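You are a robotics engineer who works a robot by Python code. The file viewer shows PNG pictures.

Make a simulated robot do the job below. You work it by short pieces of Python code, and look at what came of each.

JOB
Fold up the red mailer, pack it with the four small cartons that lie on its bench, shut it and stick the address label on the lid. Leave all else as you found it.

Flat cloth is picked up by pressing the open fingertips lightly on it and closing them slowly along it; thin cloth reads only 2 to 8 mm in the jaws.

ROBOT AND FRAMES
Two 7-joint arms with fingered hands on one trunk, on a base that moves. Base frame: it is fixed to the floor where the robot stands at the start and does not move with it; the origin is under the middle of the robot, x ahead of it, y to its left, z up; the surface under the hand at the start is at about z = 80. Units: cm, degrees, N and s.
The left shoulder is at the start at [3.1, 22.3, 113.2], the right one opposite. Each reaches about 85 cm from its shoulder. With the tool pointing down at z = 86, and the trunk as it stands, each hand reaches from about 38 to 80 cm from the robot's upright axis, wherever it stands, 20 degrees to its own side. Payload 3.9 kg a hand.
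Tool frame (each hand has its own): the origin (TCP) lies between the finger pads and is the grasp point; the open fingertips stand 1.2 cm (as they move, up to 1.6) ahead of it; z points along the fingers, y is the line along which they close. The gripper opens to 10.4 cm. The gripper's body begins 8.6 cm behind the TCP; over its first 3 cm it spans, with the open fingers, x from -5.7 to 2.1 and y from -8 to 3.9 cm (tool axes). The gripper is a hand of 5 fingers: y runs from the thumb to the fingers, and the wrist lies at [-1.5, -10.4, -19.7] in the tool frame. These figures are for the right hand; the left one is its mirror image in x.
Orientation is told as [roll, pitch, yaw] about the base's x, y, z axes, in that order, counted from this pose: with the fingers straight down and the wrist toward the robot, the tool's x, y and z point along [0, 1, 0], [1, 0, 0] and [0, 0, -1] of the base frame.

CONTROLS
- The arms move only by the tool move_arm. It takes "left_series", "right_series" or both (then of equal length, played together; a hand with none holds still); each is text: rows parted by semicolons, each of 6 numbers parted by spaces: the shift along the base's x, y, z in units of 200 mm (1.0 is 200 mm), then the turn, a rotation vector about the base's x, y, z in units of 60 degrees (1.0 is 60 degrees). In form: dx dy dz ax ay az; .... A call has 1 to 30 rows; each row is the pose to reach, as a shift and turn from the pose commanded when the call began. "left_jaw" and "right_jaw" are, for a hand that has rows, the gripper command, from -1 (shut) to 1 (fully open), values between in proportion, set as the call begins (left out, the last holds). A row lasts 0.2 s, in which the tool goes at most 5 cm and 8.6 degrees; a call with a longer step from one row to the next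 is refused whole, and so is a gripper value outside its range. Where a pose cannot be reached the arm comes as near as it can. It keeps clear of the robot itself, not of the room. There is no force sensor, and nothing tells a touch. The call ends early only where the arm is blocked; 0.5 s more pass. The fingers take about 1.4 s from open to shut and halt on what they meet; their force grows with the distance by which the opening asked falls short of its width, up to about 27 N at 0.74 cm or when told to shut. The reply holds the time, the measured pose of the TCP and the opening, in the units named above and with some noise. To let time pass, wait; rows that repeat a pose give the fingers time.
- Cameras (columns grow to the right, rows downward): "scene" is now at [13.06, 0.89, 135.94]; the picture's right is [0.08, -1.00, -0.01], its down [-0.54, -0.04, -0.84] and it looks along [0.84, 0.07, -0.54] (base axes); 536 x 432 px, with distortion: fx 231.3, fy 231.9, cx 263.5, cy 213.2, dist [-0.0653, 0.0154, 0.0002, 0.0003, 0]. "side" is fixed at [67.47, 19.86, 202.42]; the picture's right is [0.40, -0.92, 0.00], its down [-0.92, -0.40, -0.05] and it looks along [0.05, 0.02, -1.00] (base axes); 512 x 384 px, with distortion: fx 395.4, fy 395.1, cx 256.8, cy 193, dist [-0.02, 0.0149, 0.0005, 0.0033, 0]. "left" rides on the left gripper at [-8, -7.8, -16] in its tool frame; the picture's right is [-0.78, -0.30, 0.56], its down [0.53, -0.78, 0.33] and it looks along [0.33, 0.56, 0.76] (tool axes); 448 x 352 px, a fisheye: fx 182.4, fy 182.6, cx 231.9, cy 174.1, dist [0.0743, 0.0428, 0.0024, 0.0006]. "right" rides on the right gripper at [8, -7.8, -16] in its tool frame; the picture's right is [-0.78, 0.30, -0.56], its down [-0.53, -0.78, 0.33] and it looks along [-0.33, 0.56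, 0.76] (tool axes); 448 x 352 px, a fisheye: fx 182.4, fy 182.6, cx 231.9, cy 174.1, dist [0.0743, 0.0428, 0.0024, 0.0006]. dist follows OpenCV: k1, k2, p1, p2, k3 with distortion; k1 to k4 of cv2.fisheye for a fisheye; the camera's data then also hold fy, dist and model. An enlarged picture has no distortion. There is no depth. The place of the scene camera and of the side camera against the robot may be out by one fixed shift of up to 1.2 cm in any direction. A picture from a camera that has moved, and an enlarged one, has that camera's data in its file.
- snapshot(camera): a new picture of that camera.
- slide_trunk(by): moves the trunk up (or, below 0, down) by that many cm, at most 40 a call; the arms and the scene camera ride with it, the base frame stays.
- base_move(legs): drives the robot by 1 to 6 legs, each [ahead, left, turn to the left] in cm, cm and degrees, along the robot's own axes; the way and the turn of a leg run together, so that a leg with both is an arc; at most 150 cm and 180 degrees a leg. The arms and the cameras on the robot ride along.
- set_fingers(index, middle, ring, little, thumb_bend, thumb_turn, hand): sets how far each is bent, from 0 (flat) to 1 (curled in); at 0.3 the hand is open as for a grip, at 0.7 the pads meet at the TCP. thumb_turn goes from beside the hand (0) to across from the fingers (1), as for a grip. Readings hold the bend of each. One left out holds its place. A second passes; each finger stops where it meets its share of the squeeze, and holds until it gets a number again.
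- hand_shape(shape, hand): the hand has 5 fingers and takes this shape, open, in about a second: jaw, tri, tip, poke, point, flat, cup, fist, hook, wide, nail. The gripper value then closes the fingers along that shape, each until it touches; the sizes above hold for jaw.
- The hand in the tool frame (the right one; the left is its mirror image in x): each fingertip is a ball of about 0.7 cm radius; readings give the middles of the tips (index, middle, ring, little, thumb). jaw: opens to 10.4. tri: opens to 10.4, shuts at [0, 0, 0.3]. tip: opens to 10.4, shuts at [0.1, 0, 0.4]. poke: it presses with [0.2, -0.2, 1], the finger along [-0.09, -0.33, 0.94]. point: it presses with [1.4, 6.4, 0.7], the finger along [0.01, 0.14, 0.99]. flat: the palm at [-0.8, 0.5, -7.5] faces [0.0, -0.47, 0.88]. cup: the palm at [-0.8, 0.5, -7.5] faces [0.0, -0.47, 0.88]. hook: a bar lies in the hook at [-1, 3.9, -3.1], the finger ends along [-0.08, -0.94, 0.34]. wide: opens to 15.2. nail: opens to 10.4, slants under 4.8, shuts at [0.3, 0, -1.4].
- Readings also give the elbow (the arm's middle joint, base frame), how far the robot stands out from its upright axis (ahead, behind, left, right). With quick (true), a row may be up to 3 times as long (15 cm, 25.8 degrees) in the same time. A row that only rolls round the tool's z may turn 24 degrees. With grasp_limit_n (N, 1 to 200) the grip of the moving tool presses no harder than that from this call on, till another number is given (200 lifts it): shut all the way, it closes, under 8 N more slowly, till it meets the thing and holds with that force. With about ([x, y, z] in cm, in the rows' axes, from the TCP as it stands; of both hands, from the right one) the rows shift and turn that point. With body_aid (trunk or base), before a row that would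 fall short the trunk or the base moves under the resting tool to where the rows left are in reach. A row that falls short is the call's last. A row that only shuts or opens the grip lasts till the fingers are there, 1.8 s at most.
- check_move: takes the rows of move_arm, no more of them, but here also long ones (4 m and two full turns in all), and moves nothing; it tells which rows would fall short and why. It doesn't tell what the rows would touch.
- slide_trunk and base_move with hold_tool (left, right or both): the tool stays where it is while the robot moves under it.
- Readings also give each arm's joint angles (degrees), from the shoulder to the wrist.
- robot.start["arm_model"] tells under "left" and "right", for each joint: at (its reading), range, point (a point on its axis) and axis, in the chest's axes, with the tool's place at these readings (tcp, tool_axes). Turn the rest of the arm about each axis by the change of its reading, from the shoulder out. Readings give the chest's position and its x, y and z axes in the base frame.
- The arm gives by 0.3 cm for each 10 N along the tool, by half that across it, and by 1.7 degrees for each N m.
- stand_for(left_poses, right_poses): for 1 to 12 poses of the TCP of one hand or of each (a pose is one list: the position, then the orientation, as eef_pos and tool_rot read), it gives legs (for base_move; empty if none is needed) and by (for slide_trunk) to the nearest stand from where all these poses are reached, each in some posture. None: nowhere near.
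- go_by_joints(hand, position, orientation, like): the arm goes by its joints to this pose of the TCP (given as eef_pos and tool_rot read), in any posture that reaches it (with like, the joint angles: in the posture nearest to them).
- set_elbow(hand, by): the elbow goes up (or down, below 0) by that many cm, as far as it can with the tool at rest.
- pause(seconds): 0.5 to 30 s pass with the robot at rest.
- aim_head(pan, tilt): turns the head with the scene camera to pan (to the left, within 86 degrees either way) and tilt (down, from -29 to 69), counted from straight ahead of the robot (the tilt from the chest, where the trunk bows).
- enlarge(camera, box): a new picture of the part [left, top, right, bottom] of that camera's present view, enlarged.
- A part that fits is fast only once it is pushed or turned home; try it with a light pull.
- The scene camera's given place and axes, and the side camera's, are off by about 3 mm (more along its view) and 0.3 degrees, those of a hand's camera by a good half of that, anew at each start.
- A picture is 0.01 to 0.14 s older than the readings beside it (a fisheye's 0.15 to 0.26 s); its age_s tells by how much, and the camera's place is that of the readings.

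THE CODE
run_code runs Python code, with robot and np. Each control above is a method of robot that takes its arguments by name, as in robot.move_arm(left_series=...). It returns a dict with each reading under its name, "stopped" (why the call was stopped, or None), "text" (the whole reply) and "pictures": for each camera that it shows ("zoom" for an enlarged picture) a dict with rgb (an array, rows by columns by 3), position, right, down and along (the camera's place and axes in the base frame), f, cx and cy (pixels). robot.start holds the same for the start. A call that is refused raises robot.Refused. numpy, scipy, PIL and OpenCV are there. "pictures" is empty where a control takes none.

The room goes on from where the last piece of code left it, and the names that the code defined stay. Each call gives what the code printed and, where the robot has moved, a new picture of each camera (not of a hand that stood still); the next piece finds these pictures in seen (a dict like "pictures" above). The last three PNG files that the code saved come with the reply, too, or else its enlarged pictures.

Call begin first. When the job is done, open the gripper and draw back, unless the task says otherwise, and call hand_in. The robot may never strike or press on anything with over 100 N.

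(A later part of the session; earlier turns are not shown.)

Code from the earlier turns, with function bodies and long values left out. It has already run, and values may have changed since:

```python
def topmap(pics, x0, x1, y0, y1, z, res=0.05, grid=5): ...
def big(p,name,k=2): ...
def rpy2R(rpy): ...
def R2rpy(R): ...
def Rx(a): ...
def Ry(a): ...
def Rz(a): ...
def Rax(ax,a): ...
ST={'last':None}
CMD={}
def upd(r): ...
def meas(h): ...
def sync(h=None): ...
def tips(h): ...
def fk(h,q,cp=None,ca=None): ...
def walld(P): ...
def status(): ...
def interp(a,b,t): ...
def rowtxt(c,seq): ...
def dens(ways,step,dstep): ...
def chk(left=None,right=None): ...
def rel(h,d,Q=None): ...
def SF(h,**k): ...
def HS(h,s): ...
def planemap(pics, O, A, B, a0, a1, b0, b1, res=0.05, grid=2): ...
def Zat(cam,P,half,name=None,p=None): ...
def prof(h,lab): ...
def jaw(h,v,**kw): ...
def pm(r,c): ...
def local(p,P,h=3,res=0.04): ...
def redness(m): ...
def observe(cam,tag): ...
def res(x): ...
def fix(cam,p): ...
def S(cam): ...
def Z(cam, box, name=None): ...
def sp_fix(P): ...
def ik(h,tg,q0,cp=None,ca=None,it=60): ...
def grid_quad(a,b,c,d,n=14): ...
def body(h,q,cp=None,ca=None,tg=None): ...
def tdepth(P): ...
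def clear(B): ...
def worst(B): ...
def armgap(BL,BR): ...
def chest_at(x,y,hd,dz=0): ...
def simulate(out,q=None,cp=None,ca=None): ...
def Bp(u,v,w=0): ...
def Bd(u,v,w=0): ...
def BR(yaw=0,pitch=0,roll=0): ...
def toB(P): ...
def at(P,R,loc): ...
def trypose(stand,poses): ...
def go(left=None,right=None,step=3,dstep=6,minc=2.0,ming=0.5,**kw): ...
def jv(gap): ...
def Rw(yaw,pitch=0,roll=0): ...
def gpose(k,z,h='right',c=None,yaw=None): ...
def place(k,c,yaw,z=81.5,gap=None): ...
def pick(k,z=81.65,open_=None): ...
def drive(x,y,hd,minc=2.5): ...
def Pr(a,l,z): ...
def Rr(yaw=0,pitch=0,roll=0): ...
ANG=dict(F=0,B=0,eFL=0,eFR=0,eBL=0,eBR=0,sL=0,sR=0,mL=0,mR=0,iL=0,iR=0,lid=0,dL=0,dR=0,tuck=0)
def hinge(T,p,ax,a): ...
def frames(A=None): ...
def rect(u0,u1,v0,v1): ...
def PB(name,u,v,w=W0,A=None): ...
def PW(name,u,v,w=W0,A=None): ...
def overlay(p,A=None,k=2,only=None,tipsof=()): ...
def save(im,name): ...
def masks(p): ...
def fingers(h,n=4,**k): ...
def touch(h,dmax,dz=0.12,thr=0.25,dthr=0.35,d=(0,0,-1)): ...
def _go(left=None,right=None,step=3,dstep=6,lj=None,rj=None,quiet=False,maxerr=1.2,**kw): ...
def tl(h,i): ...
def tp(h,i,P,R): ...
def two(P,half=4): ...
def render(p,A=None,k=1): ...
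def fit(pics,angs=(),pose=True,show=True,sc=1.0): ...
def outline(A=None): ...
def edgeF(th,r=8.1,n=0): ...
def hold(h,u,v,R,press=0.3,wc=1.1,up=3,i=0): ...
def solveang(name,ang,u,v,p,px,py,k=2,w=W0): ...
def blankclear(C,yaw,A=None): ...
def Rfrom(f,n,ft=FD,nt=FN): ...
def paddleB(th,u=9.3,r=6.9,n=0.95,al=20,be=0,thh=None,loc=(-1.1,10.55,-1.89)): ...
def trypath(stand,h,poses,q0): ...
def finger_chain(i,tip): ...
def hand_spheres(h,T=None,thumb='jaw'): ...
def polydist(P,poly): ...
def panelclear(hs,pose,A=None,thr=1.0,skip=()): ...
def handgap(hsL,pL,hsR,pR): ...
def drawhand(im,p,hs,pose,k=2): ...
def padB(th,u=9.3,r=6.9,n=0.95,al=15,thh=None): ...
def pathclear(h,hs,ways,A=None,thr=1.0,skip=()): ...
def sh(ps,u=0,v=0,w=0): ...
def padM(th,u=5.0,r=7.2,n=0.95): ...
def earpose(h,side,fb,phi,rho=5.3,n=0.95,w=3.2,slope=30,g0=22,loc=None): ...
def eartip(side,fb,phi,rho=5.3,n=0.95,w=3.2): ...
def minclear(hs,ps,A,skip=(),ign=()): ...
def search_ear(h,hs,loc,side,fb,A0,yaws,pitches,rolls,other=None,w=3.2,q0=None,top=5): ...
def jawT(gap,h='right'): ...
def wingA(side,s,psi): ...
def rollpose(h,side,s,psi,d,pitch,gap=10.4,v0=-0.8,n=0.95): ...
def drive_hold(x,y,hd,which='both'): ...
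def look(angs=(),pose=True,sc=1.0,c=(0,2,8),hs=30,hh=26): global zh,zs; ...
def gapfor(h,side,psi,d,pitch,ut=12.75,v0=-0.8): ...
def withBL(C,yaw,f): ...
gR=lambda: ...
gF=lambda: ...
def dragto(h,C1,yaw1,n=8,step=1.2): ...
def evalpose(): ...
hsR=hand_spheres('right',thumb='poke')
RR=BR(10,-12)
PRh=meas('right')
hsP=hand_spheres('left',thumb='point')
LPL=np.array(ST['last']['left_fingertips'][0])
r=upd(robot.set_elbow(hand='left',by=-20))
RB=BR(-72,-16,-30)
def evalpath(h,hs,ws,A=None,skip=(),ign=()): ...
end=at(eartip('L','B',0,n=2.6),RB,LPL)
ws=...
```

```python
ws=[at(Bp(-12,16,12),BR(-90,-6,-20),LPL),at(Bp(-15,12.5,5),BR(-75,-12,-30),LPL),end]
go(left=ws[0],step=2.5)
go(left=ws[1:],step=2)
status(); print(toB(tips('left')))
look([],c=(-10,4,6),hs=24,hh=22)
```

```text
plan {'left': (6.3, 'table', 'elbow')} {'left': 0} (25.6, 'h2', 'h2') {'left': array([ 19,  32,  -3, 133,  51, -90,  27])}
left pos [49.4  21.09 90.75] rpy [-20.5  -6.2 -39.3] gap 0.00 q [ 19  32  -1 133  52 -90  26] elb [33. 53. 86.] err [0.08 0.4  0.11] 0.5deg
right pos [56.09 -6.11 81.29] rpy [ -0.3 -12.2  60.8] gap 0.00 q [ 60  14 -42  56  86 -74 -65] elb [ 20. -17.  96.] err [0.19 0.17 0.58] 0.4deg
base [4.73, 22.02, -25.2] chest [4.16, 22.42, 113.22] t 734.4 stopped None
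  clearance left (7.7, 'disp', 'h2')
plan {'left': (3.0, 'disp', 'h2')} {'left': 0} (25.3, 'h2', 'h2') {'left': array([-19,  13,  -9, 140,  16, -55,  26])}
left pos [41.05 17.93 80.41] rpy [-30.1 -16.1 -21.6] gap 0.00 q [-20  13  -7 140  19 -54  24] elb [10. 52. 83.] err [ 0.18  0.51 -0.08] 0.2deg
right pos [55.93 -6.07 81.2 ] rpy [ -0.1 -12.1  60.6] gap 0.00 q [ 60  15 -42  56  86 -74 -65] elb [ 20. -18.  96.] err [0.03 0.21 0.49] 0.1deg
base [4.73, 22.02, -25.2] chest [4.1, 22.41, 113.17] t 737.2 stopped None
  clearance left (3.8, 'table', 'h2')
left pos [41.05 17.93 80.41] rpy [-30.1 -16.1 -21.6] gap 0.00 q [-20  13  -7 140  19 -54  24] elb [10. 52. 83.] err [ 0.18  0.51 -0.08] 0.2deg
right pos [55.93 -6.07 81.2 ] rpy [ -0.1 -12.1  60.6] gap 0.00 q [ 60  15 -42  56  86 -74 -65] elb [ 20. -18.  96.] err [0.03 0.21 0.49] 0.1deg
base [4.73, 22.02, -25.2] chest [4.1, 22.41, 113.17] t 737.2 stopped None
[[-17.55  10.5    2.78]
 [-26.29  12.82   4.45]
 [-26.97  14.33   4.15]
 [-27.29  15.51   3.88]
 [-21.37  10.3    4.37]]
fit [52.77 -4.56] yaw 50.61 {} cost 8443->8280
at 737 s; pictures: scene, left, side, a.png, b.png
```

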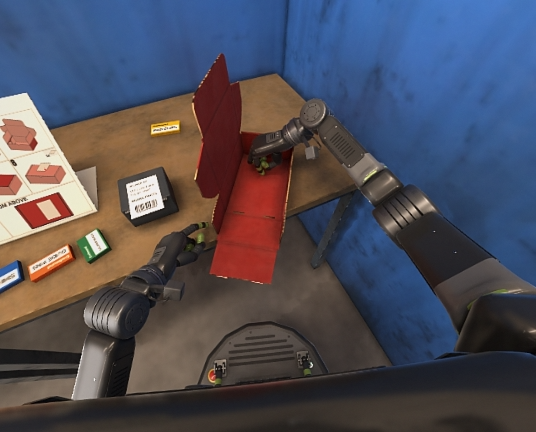

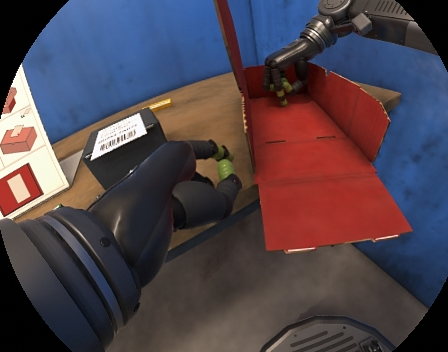

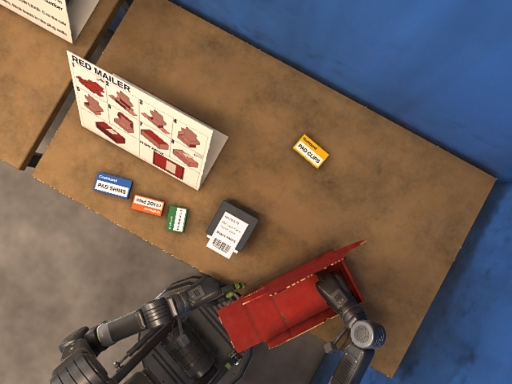

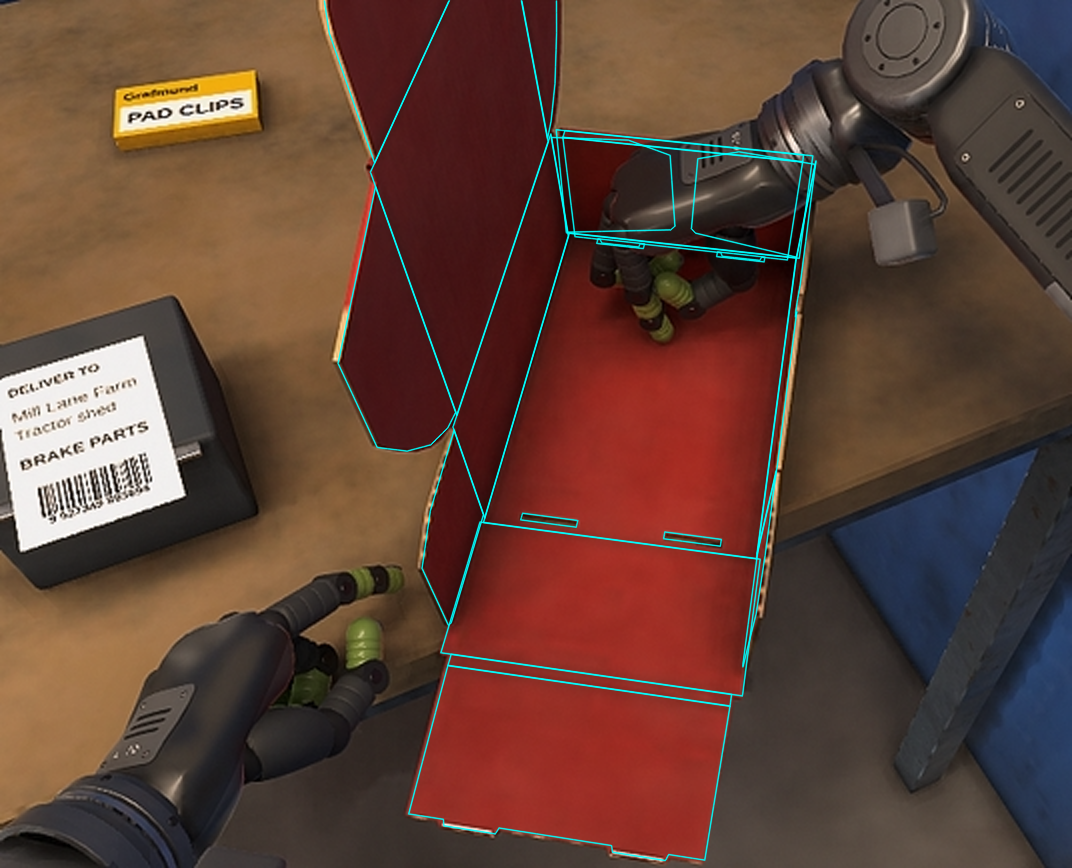

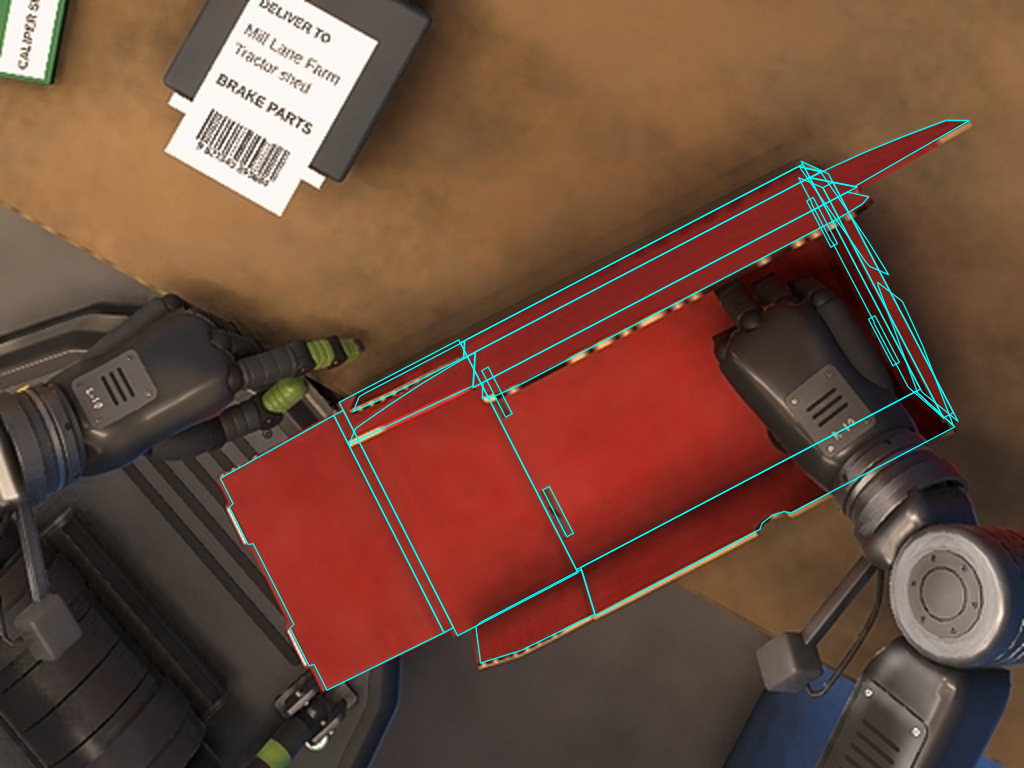

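```python
CMD['left']=meas('left'); LPL=np.array(ST['last']['left_fingertips'][0]); print(LPL)
hsP=hand_spheres('left',thumb='point')
ws=[at(eartip('L','B',p,w=3.4),RB,LPL) for p in (-10,0,15,30,45,60)]
for p,ps in zip((-10,0,15,30,45,60),ws): print(p,panelclear(hsP,ps,{'eBL':max(p,0)},thr=1.2,skip=('indextip','index2')))
go(left=ws,step=1.0,quiet=True)
status(); print(toB(tips('left'))[0],ST['last']['left_fingertips'][0])
ANG['eBL']=58
look([],c=(-10,4,6),hs=24,hh=22)
```

```text
[-1.38  6.14  0.  ]
-10 {'eBL': (1.2, 'thumbtip')}
0 {'eBL': (0.6, 'index1')}
15 {'eBL': (1.0, 'index1')}
30 {}
45 {}
60 {}
left pos [38.64 10.67 81.15] rpy [-30.2 -16.2 -20.8] gap 9.62 q [-11  12 -27 138  -4 -59  42] elb [14. 49. 81.] err [ 0.08 -0.2   0.11] 0.6deg
right pos [55.88 -6.18 81.25] rpy [ -0.1 -12.1  60.6] gap 0.00 q [ 60  15 -42  56  86 -74 -65] elb [ 20. -18.  96.] err [-0.02  0.1   0.54] 0.1deg
base [4.73, 22.02, -25.2] chest [3.99, 22.27, 113.11] t 739.9 stopped None
[-14.9    3.43   3.37] [-1.35, 5.98, 0.12]
fit [52.74 -4.58] yaw 50.82 {} cost 9685->9357
at 740 s; pictures: scene, left, side, a.png, b.png
```

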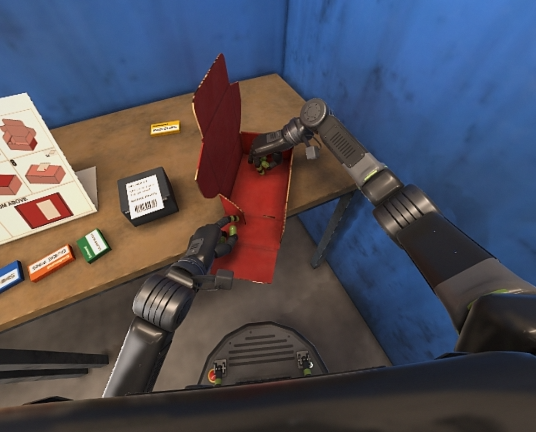

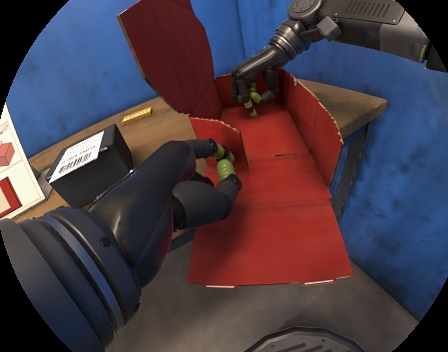

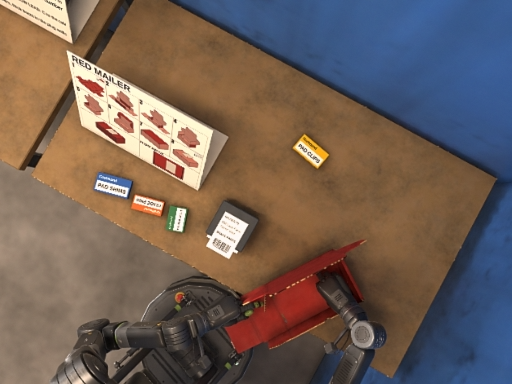

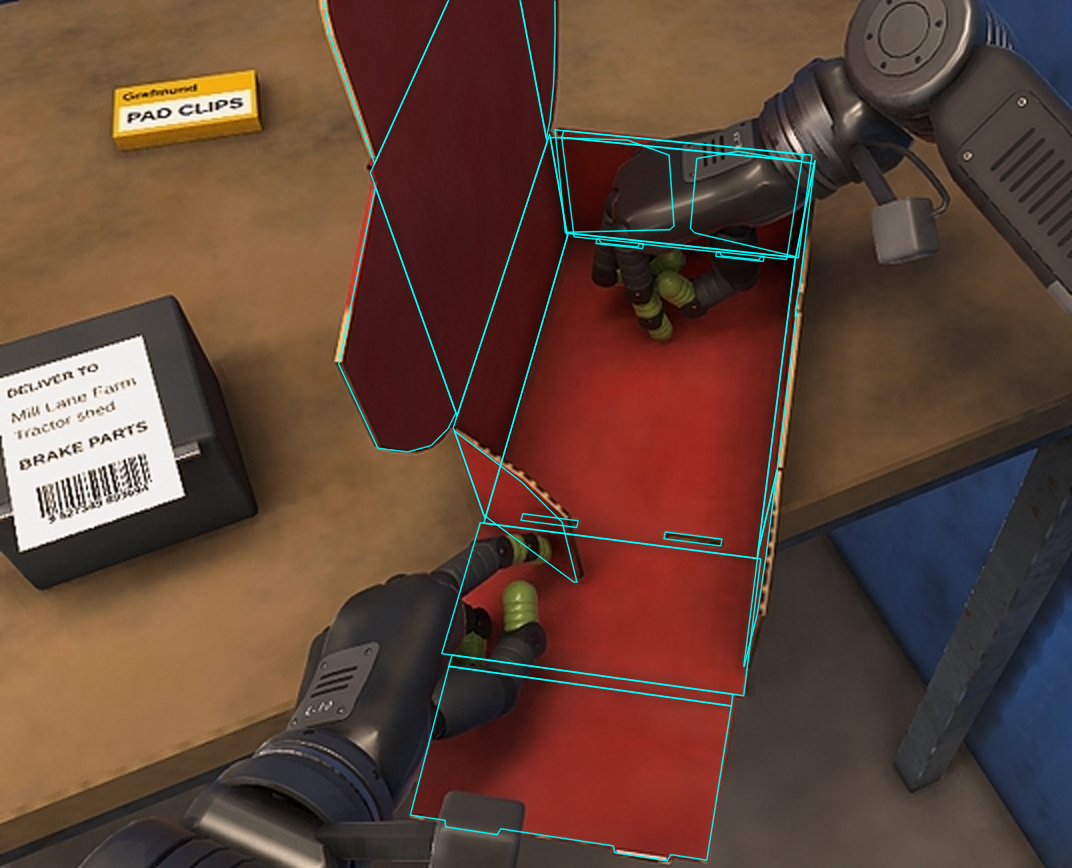

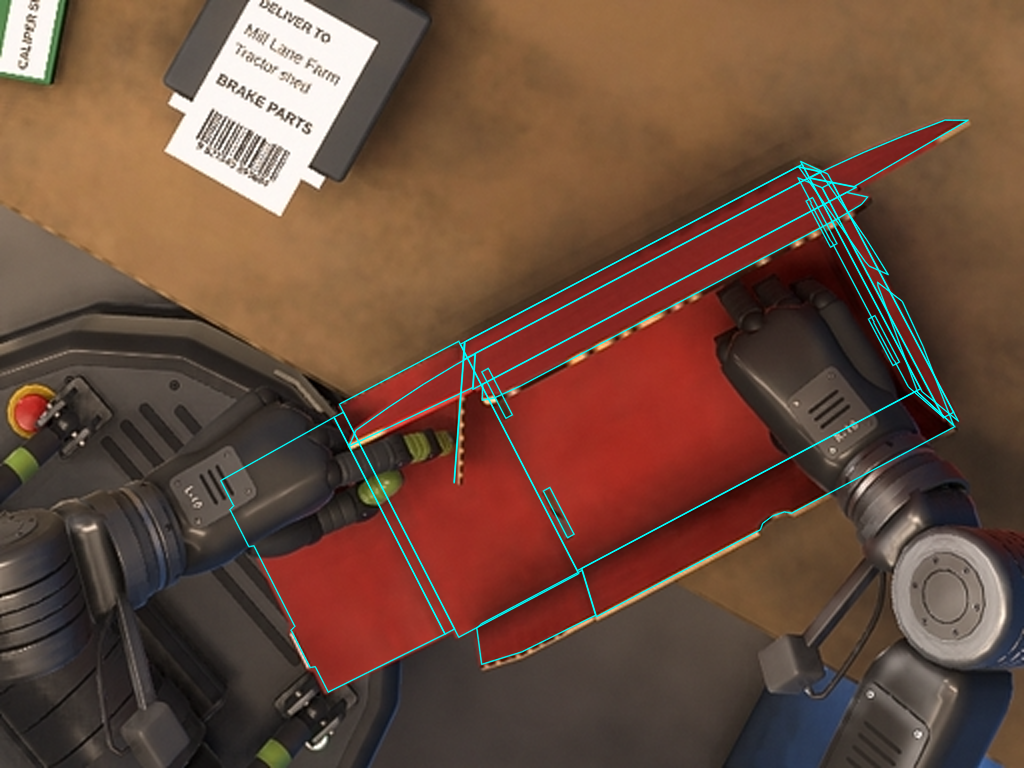

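```python
PH=(72,85,100,112,124)
ws=[at(eartip('L','B',p,w=3.4),RB,LPL) for p in PH]
for p,ps in zip(PH,ws): print(p,panelclear(hsP,ps,{'eBL':p},thr=1.2,skip=('indextip','index2')))
go(left=ws,step=1.0,quiet=True); upd(robot.pause(seconds=0.7))
print(toB(tips('left'))[0],ST['last']['left_fingertips'][0])
go(left=[at(eartip('L','B',p,w=3.4),RB,LPL) for p in (110,95,80,62)],step=1.2,quiet=True)
status()
ANG['eBL']=83
look([],c=(-10,4,6),hs=24,hh=22)
```

```text
72 {}
85 {}
100 {}
112 {}
124 {'eBL': (1.0, 'index1'), 'dL': (1.1, 'middle0')}
[-9.17  2.54  3.47] [-1.46, 6.22, 0.03]
left pos [38.47 10.37 81.09] rpy [-30.2 -16.1 -21. ] gap 9.60 q [ -7  18 -31 138  -6 -59  50] elb [17. 51. 81.] err [-0.05 -0.26  0.05] 0.4deg
right pos [55.88 -6.3  81.14] rpy [ -0.3 -12.2  60.6] gap 0.00 q [ 60  15 -42  56  86 -74 -65] elb [ 20. -18.  96.] err [-0.02 -0.02  0.43] 0.4deg
base [4.73, 22.01, -25.2] chest [3.98, 22.24, 113.13] t 745.3 stopped None
fit [52.81 -4.51] yaw 50.99 {} cost 9272->9026
at 745 s; pictures: scene, left, side, a.png, b.png
```

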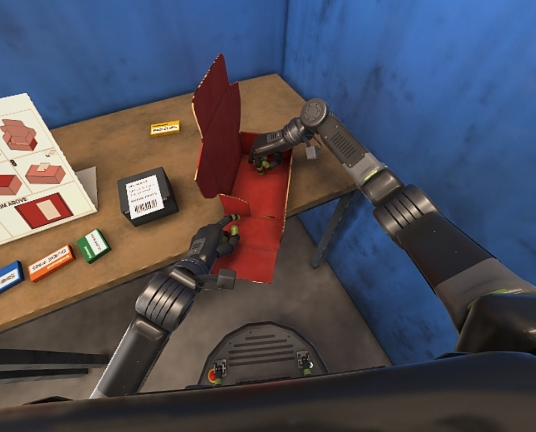

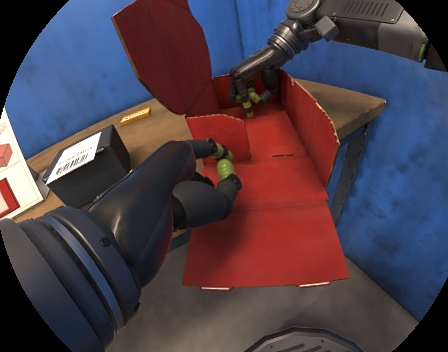

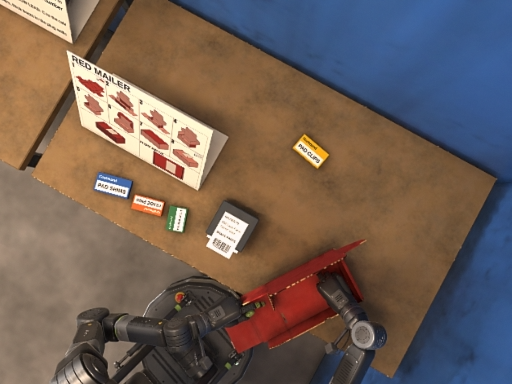

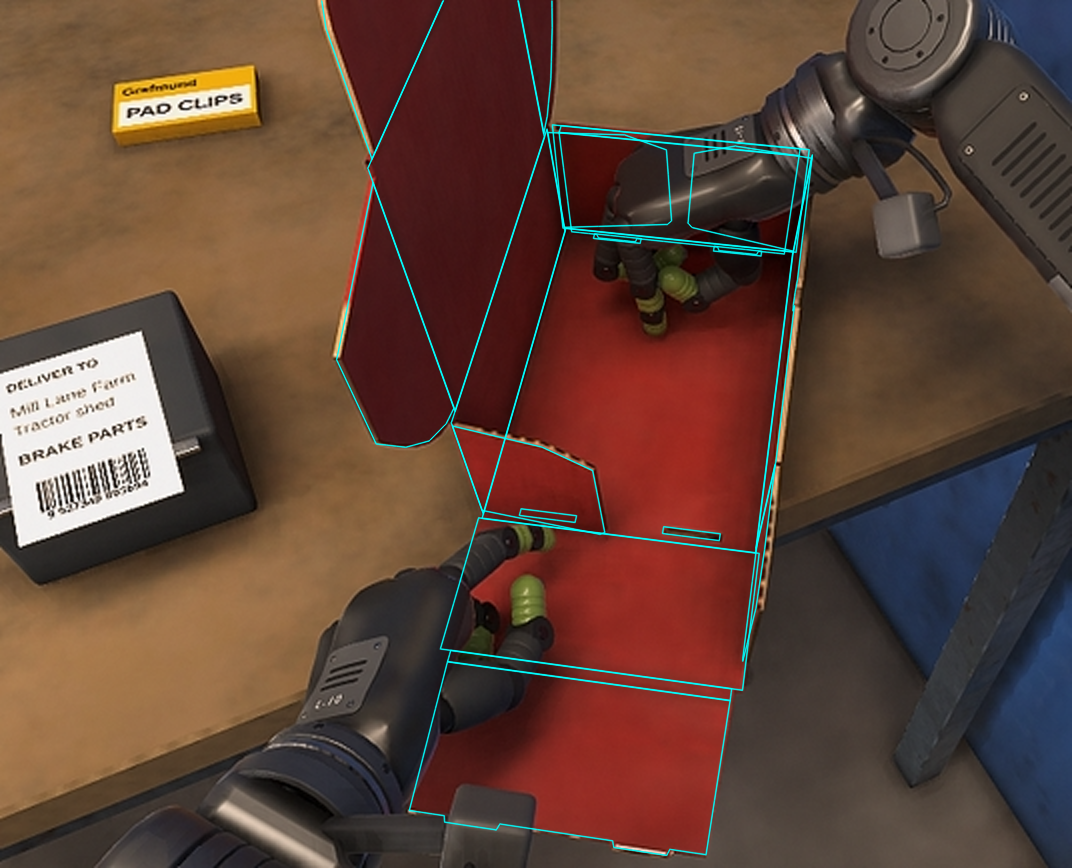

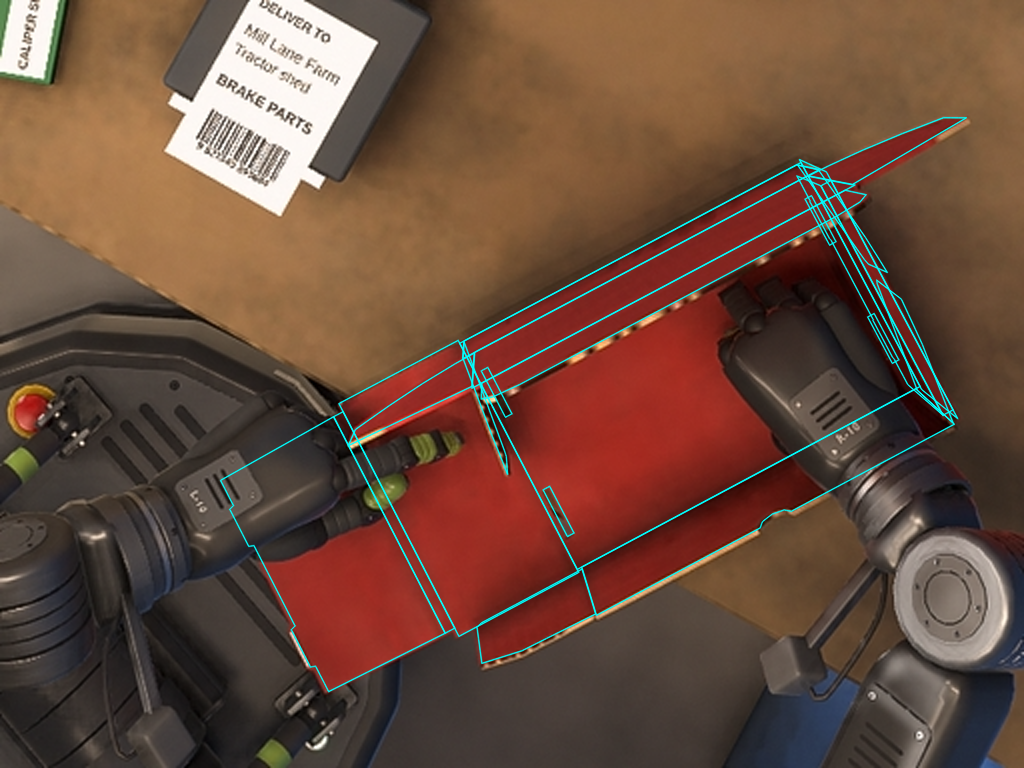

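```python
RF=BR(-95,-22,26)
end=at(eartip('L','F',0,n=2.6,w=3.4),RF,LPL)
ws=[at(Bp(-18,0,5),BR(-80,-16,-12),LPL),at(Bp(-21.5,-4,5),BR(-85,-16,5),LPL),at(Bp(-21.5,-10.5,4.5),BR(-92,-20,20),LPL),end]
print(evalpath('left',hsP,ws))
q,_,_,_=simulate(dens({'left':ws},2.5,6)); 
PH=(-10,0,15,30,45,60,72,85,100,112,124)
we=[at(eartip('L','F',p,w=3.4),RF,LPL) for p in PH]
for p,ps in zip(PH,we): print(p,panelclear(hsP,ps,{'eFL':max(p,0)},thr=1.2,skip=('indextip','index2')))
print(simulate(dens({'left':ws+we},2.5,6)))
```

```text
((1.5, 'eFL', 'indextip'), (6.9, 'table', 'h2'), 0, (8.5, 'cam', 'up2'), array([  5,  -5, -71, 117, -62, -92,  28]))
-10 {}
0 {'eFL': (0.6, 'index1')}
15 {'eFL': (1.0, 'index1')}
30 {}
45 {}
60 {}
72 {}
85 {}
100 {}
112 {}
124 {'eFL': (1.0, 'index1')}
({'left': array([ 13.09,   0.96, -57.64, 118.43, -46.28, -85.77,  24.3 ]), 'right': array([ 60.3,  14.7, -42.5,  56.4,  85.7, -74.2, -65.4])}, {'left': (6.9, 'table', 'h2')}, {'left': 0}, (8.5, 'cam', 'up2'))
at 745 s; pictures: none, as the robot has not moved
```

```python
go(left=ws,step=2,quiet=True)
status(); print(toB(tips('left')),ST['last']['left_fingertips'][0])
look([],c=(-12,-4,6),hs=24,hh=22)
```

```text
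left pos [30.54 10.2  83.34] rpy [  2.  -16.2 -33.1] gap 9.60 q [   9   10  -68  140  -39 -102   42] elb [22. 43. 80.] err [0.63 7.09 1.68] 23.6deg
right pos [55.95 -6.16 81.25] rpy [ -0.2 -12.2  60.8] gap 0.00 q [ 60  15 -42  56  86 -74 -65] elb [ 20. -17.  96.] err [0.05 0.12 0.54] 0.3deg
base [4.73, 22.02, -25.2] chest [4.0, 22.25, 113.14] t 748.2 stopped None
Traceback (most recent call last):
  File "code121", line 1, in <module>
    go(left=ws,step=2,quiet=True)
    ~~^^^^^^^^^^^^^^^^^^^^^^^^^^^
  File "code22", line 12, in go
    r=_go(left=left,right=right,step=step,dstep=dstep,**kw)
  File "code35", line 21, in _go
    status(); raise RuntimeError('large error')
              ^^^^^^^^^^^^^^^^^^^^^^^^^^^^^^^^^
RuntimeError: large error
at 748 s; pictures: scene, left, side
```

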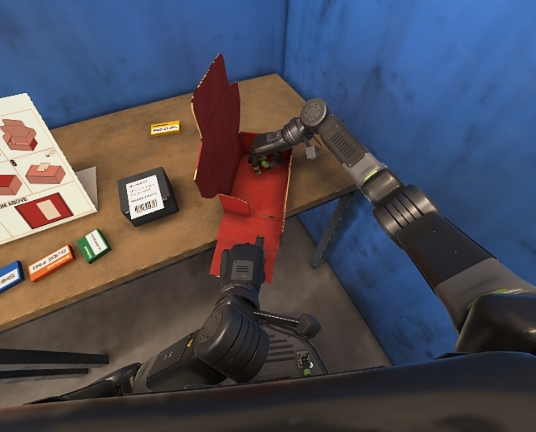

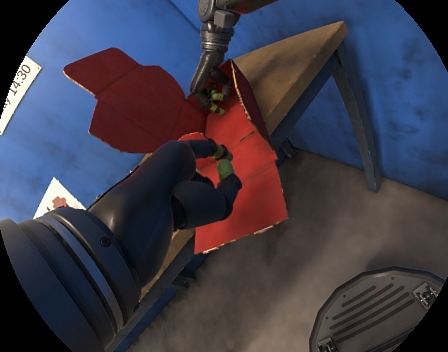

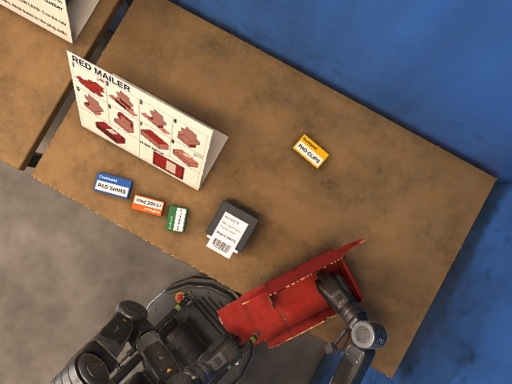

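```python
CMD['left']=meas('left')
go(right=rel('right',(0,0,2.2)),step=1,quiet=True)
st=(-2.5,12.0,-20)
r=ST['last']
for t in (0.33,0.67,1):
    s=tuple(np.array([4.73,22.02,-25.2])*(1-t)+np.array(st)*t)
    trypath(s,'right',[meas('right')],r['right_joint angles']); trypath(s,'left',[meas('left')],r['left_joint angles'])
drive_hold(*st,'both')
print(ST['last']['text'][-900:])
print(worst(body('right',ST['last']['right_joint angles'])),toB(tips('right'))[0],toB(tips('left'))[0])
```

```text
(np.float64(2.3440999999999996), np.float64(18.713399999999996), np.float64(-23.483999999999998))
   e0.0 [ 62  12 -43  56  84 -73 -62] (8.3, 'table', 'h2') elb [ 20. -19.  97.] wr [ 50. -19. 100.]
(np.float64(2.3440999999999996), np.float64(18.713399999999996), np.float64(-23.483999999999998))
   e0.0 [  9  17 -63 144 -32 -98  42] (14.2, 'table', 'h2') elb [20. 44. 81.] wr [18. 19. 99.]
(np.float64(-0.11410000000000009), np.float64(15.3066), np.float64(-21.716))
   e0.0 [ 63   9 -44  52  82 -70 -60] (8.3, 'table', 'h2') elb [ 20. -21.  98.] wr [ 50. -19. 100.]
(np.float64(-0.11410000000000009), np.float64(15.3066), np.float64(-21.716))
   e1.5 [ 19  27 -66 144 -23 -98  52] (13.5, 'table', 'h2') elb [24. 44. 84.] wr [18. 18. 99.]
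(np.float64(-2.5), np.float64(12.0), np.float64(-20.0))
   e0.0 [ 65   5 -44  47  81 -68 -60] (8.3, 'table', 'h2') elb [ 20. -22.  98.] wr [ 50. -19. 100.]
(np.float64(-2.5), np.float64(12.0), np.float64(-20.0))
   e2.3 [ 27  38 -68 144 -13 -93  61] (12.6, 'table', 'h2') elb [25. 45. 89.] wr [19. 17. 98.]
left pos [30.59 10.12 83.24] rpy [  1.9 -16.1 -32.8] gap 9.60 q [  9  15 -64 144 -34 -99  42] elb [21. 43. 81.] err [ 0.05 -0.08 -0.1 ] 0.3deg
right pos [55.83 -6.25 83.07] rpy [  0.1 -11.9  60.4] gap 0.00 q [ 63  14 -44  57  86 -73 -61] elb [ 20. -19.  97.] err [-0.07  0.03  0.16] 0.2deg
base [2.69, 19.43, -23.8] chest [2.19, 19.67, 112.87] t 750.9 stopped None
ips: [[-1.46, 6.22, 0.03], [0.99, -0.71, -5.67], [2.53, -0.97, -6.29], [3.72, -0.99, -6.66], [-1.81, 3.03, -2.7]]
left_joint angles: [9.0, 14.7, -63.5, 143.8, -33.9, -99.2, 41.6]
left_elbow: [20.53, 43.26, 80.69]
right_eef_pos: [55.83, -6.25, 83.07]
right_tool_rot: [0.1, -11.9, 60.4]
right_finger_gap: 0.0
right_shape: poke
right_bend: [0.71, 0.93, 0.95, 0.96, 1.0, 1.0]
right_fingertips: [[0.22, 0.0, 0.28], [-0.91, -0.4, -4.72], [-2.55, -0.7, -5.42], [-3.88, -0.88, -6.19], [0.64, -0.45, -4.19]]
right_joint angles: [62.7, 13.5, -44.4, 56.6, 85.6, -72.8, -61.1]
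right_elbow: [20.1, -19.38, 96.83]
trunk travel left (down, up): [-24.4, 14.7]
robot x, y, heading: [2.69, 19.43, -23.8]
stands out: [65.2, 39.7, 36.8, 36.5]
chest position: [2.19, 19.67, 112.87]
chest axes: [[0.9121, -0.4021, -0.0793], [0.4034, 0.915, -0.0002], [0.0726, -0.0318, 0.9969]]
head pan, tilt: [-5.0, 52.0]
cut short: leg 1
(8.0, 'table', 'h2') [3.21 0.57 2.8 ] [-20.36  -3.42   4.89]
at 751 s; pictures: scene, right, side
```

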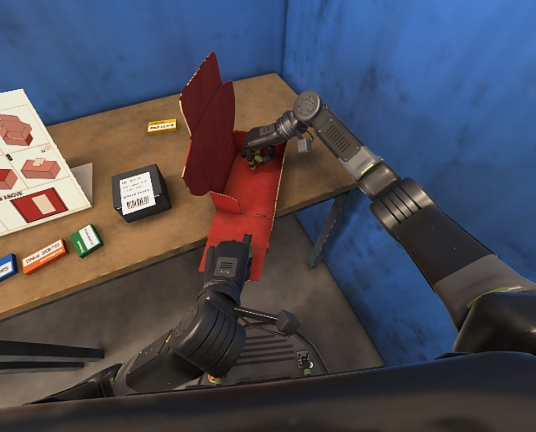

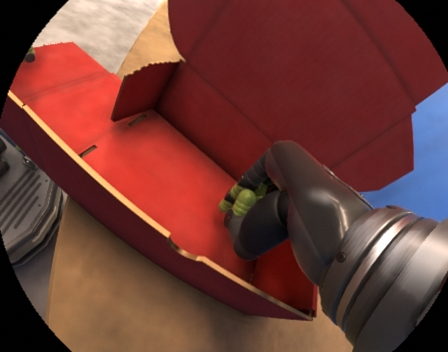

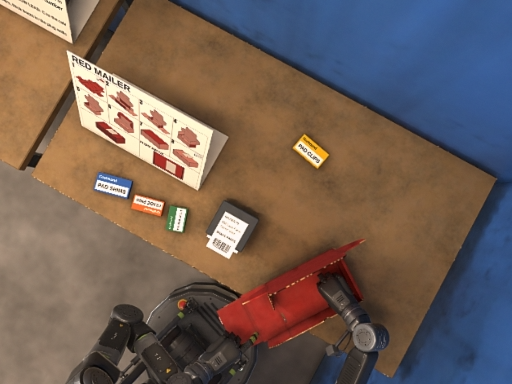

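```python
drive_hold(0.0,20.3,-23.8,'right'); print(toB(tips('right'))[0],toB(tips('left'))[0])
drive_hold(-3.2,12.6,-20,'right'); print(toB(tips('right'))[0],toB(tips('left'))[0])
print(worst(body('right',ST['last']['right_joint angles'])))
look([],c=(-8,0,6),hs=28,hh=24)
end=at(eartip('L','F',0,n=2.6,w=3.4),RF,LPL)
ws=[at(Bp(-21,-10.8,4.5),BR(-92,-20,15),LPL),end]
print(evalpath('left',hsP,ws))
we=[at(eartip('L','F',p,w=3.4),RF,LPL) for p in PH]
print(chk(left=ws+we))
```

```text
left pos [27.95 11.06 83.13] rpy [  1.9 -16.1 -32.8] gap 9.60 q [  9  15 -64 144 -34 -99  42] elb [18. 44. 80.] err [-2.64  0.94 -0.11] 0.0deg
right pos [55.98 -6.36 82.99] rpy [  0.1 -11.9  60.4] gap 0.00 q [ 68   8 -44  43  86 -73 -68] elb [ 20. -17.  99.] err [ 0.15 -0.11 -0.08] 0.0deg
base [0.18, 20.13, -23.8] chest [-0.45, 20.53, 113.02] t 752.2 stopped None
[3.4  0.58 2.72] [-23.    -4.35   4.78]
left pos [25.26  5.45 83.26] rpy [  1.9 -16.  -28.9] gap 9.60 q [  9  15 -64 144 -34 -99  42] elb [13. 37. 81.] err [-2.69 -5.61  0.13] 3.9deg
right pos [56.15 -6.05 82.94] rpy [  0.1 -11.8  60.5] gap 0.00 q [ 68   4 -45  43  83 -68 -62] elb [ 20. -20.  99.] err [ 0.17  0.31 -0.05] 0.1deg
base [-3.29, 12.84, -19.9] chest [-3.75, 12.92, 113.02] t 754.5 stopped None
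[3.34 0.93 2.67] [-21.51  -9.99   4.9 ]
(8.1, 'table', 'h2')
fit [53.01 -4.47] yaw 50.72 {} cost 7938->7134
((1.5, 'eFL', 'indextip'), (14.9, 'table', 'h2'), 0, (13.1, 'cam', 'up2'), array([ 18,  16, -71, 131, -42, -94,  32]))
every row is in reach
left fingertips at the last pose, as now bent (base frame): [[44.0, -0.8, 83.5], [37.5, 5.1, 86.6], [37.7, 6.4, 87.6], [38.1, 7.3, 88.4], [40.2, 0.8, 84.4]]
at 755 s; pictures: scene, left, side, a.png, b.png
```

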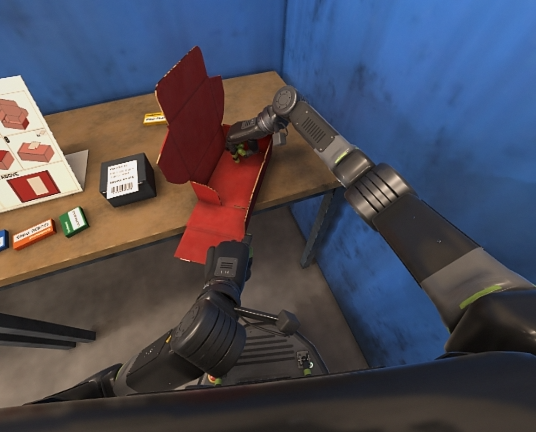

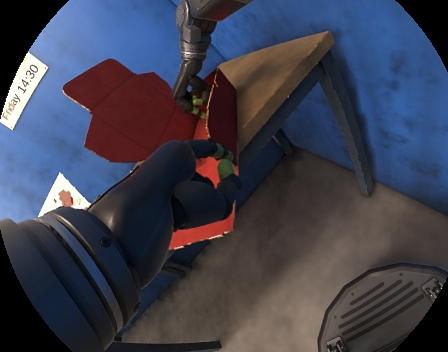

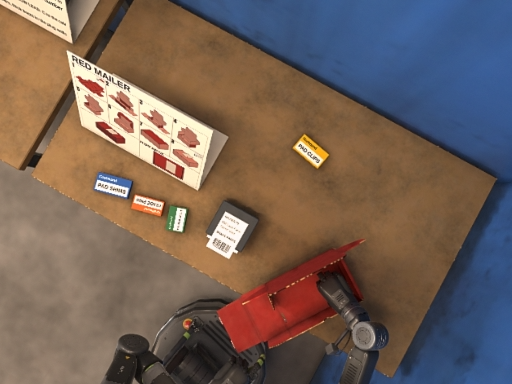

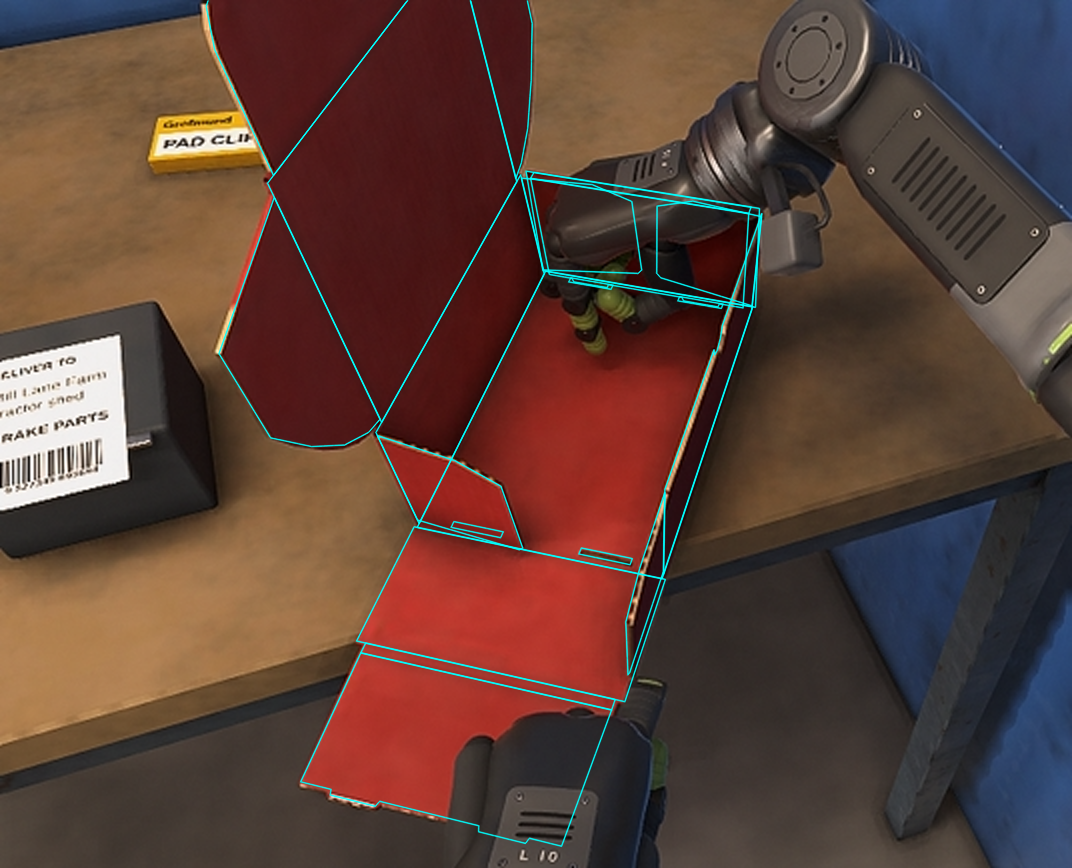

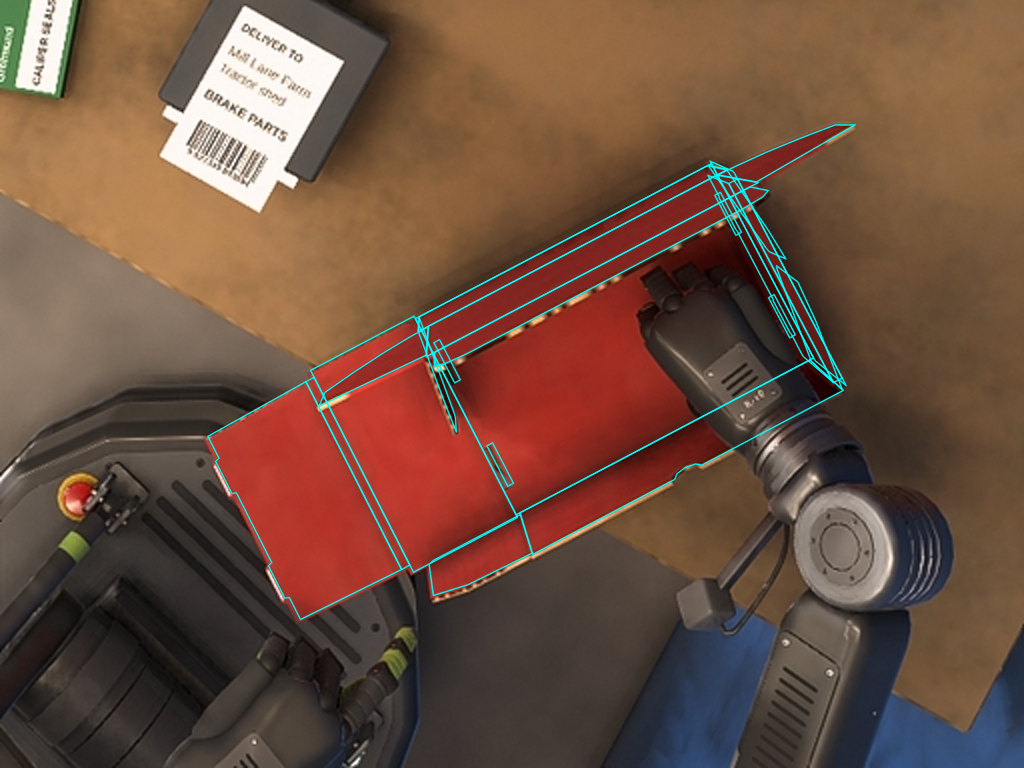

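```python
RR=BR(10,-12)
hold('right',3.3,0.8,RR,press=0.64,up=1.5)
go(left=ws,step=2,quiet=True)
print(toB(tips('left'))[0],ST['last']['left_fingertips'][0])
go(left=we[:6],step=1.0,quiet=True)
status(); print(toB(tips('left'))[0],ST['last']['left_fingertips'][0])
ANG['eFL']=60
look([],c=(-10,-2,6),hs=24,hh=22)
```

```text
hold right [3.17 0.65 1.04] err [-0.08  0.06  0.46]
[-16.64 -10.42   3.5 ] [-1.46, 6.22, 0.03]
left pos [35.61  7.31 81.82] rpy [ 26.1 -22.1 -44.1] gap 0.01 q [ 20  26 -62 134 -32 -88  34] elb [20. 42. 84.] err [-0.18  0.03  0.16] 0.1deg
right pos [56.31 -5.84 81.27] rpy [ -0.3 -12.3  60.6] gap 0.00 q [ 67   3 -44  40  83 -67 -65] elb [ 20. -20.  99.] err [0.08 0.26 0.54] 0.5deg
base [-3.29, 12.85, -19.9] chest [-3.84, 13.12, 113.02] t 761.2 stopped None
[-15.05  -3.51   3.56] [-1.28, 6.2, 0.09]
fit [53.37 -3.86] yaw 48.12 {} cost 19225->9768
at 761 s; pictures: scene, right, left, side, a.png, b.png
```

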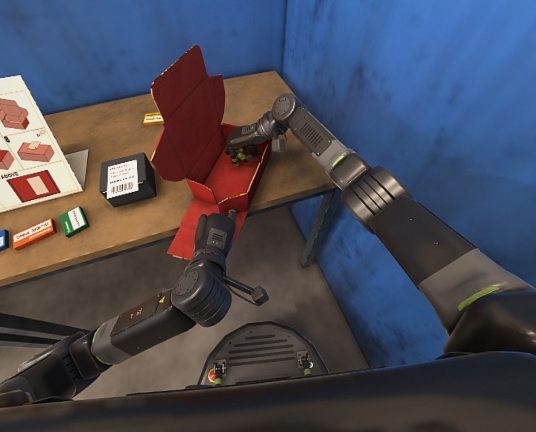

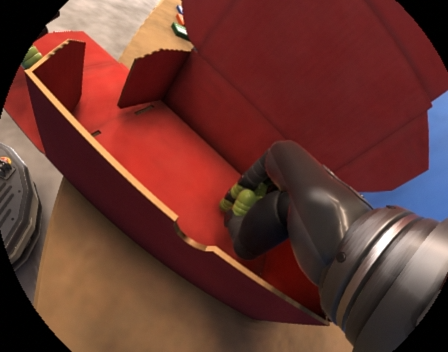

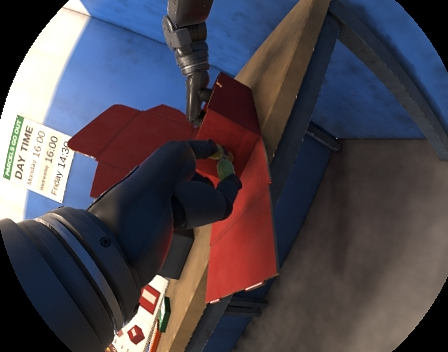

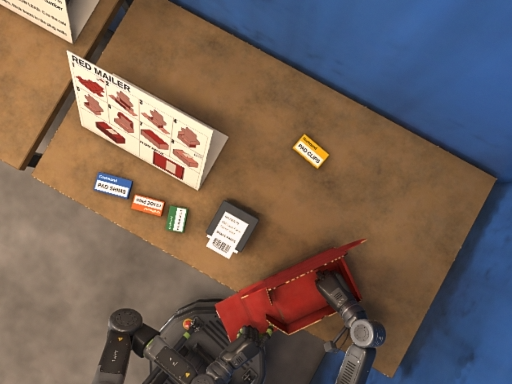

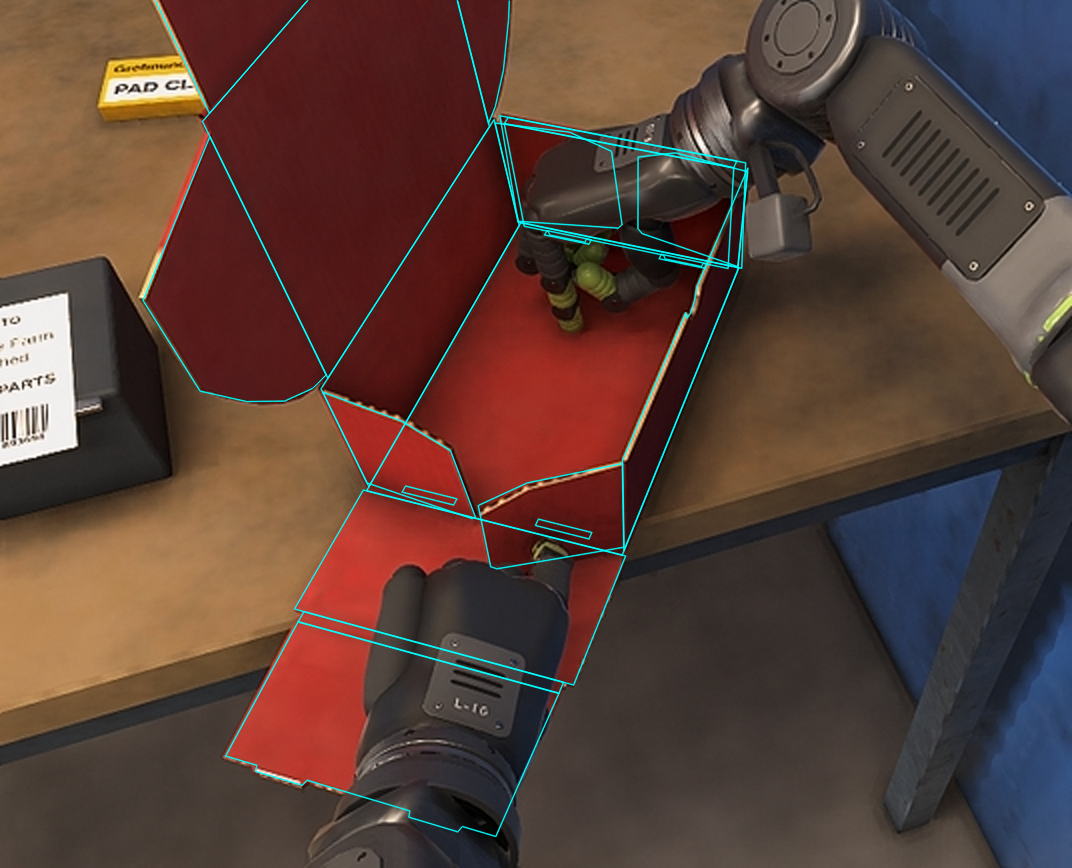

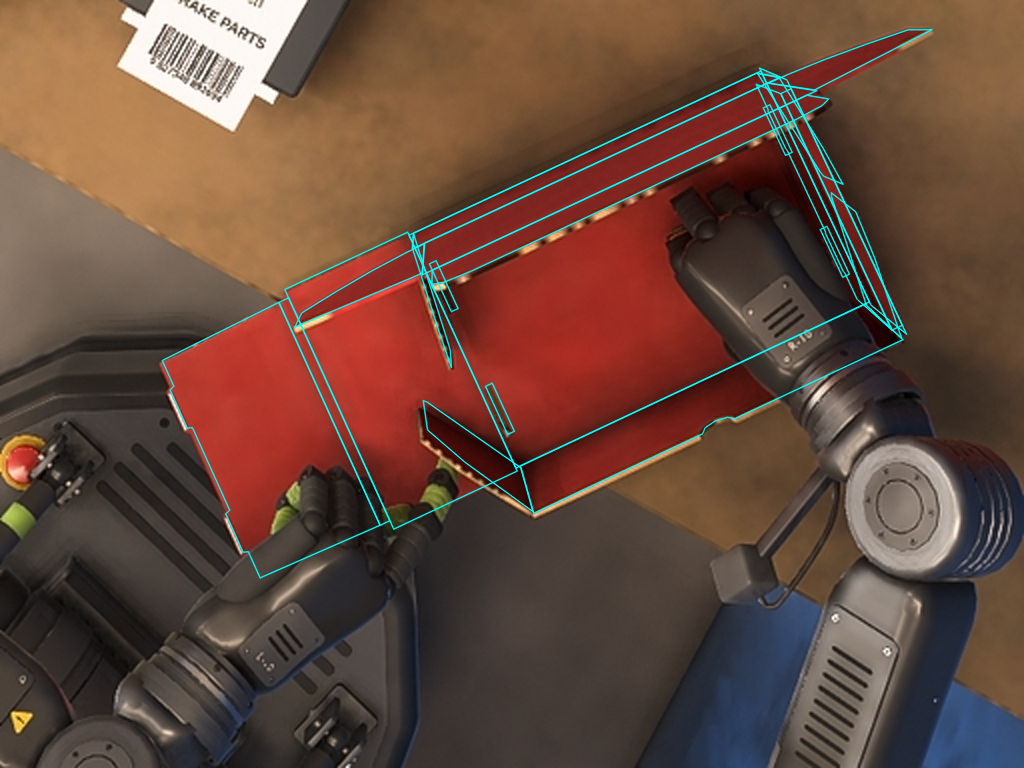

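```python
RF=BR(-95,-22,26)
we=[at(eartip('L','F',p,w=3.4),RF,LPL) for p in (72,85,100,112,125)]
go(left=we,step=1.0,quiet=True); upd(robot.pause(seconds=0.7))
print(toB(tips('left'))[0],ST['last']['left_fingertips'][0])
go(left=[at(eartip('L','F',p,w=3.4),RF,LPL) for p in (110,95,80,60)],step=1.2,quiet=True)
status()
ANG['eFL']=83
look([],c=(-10,-2,6),hs=24,hh=22)
```

```text
[-9.3  -3.08  3.44] [-1.44, 6.24, -0.04]
left pos [36.67  8.59 81.89] rpy [ 26.1 -22.1 -46.9] gap 0.00 q [ 20  32 -61 136 -27 -83  35] elb [21. 45. 85.] err [-0.05 -0.08  0.23] 0.1deg
right pos [56.02 -6.15 81.19] rpy [ -0.1 -12.1  60.6] gap 0.00 q [ 67   4 -44  40  83 -67 -65] elb [ 20. -20.  99.] err [-0.21 -0.05  0.46] 0.2deg
base [-3.3, 12.84, -19.9] chest [-3.87, 13.02, 113.06] t 766.7 stopped None
fit [53.41 -3.86] yaw 48.15 {} cost 10060->9693
at 767 s; pictures: scene, left, side, a.png, b.png
```

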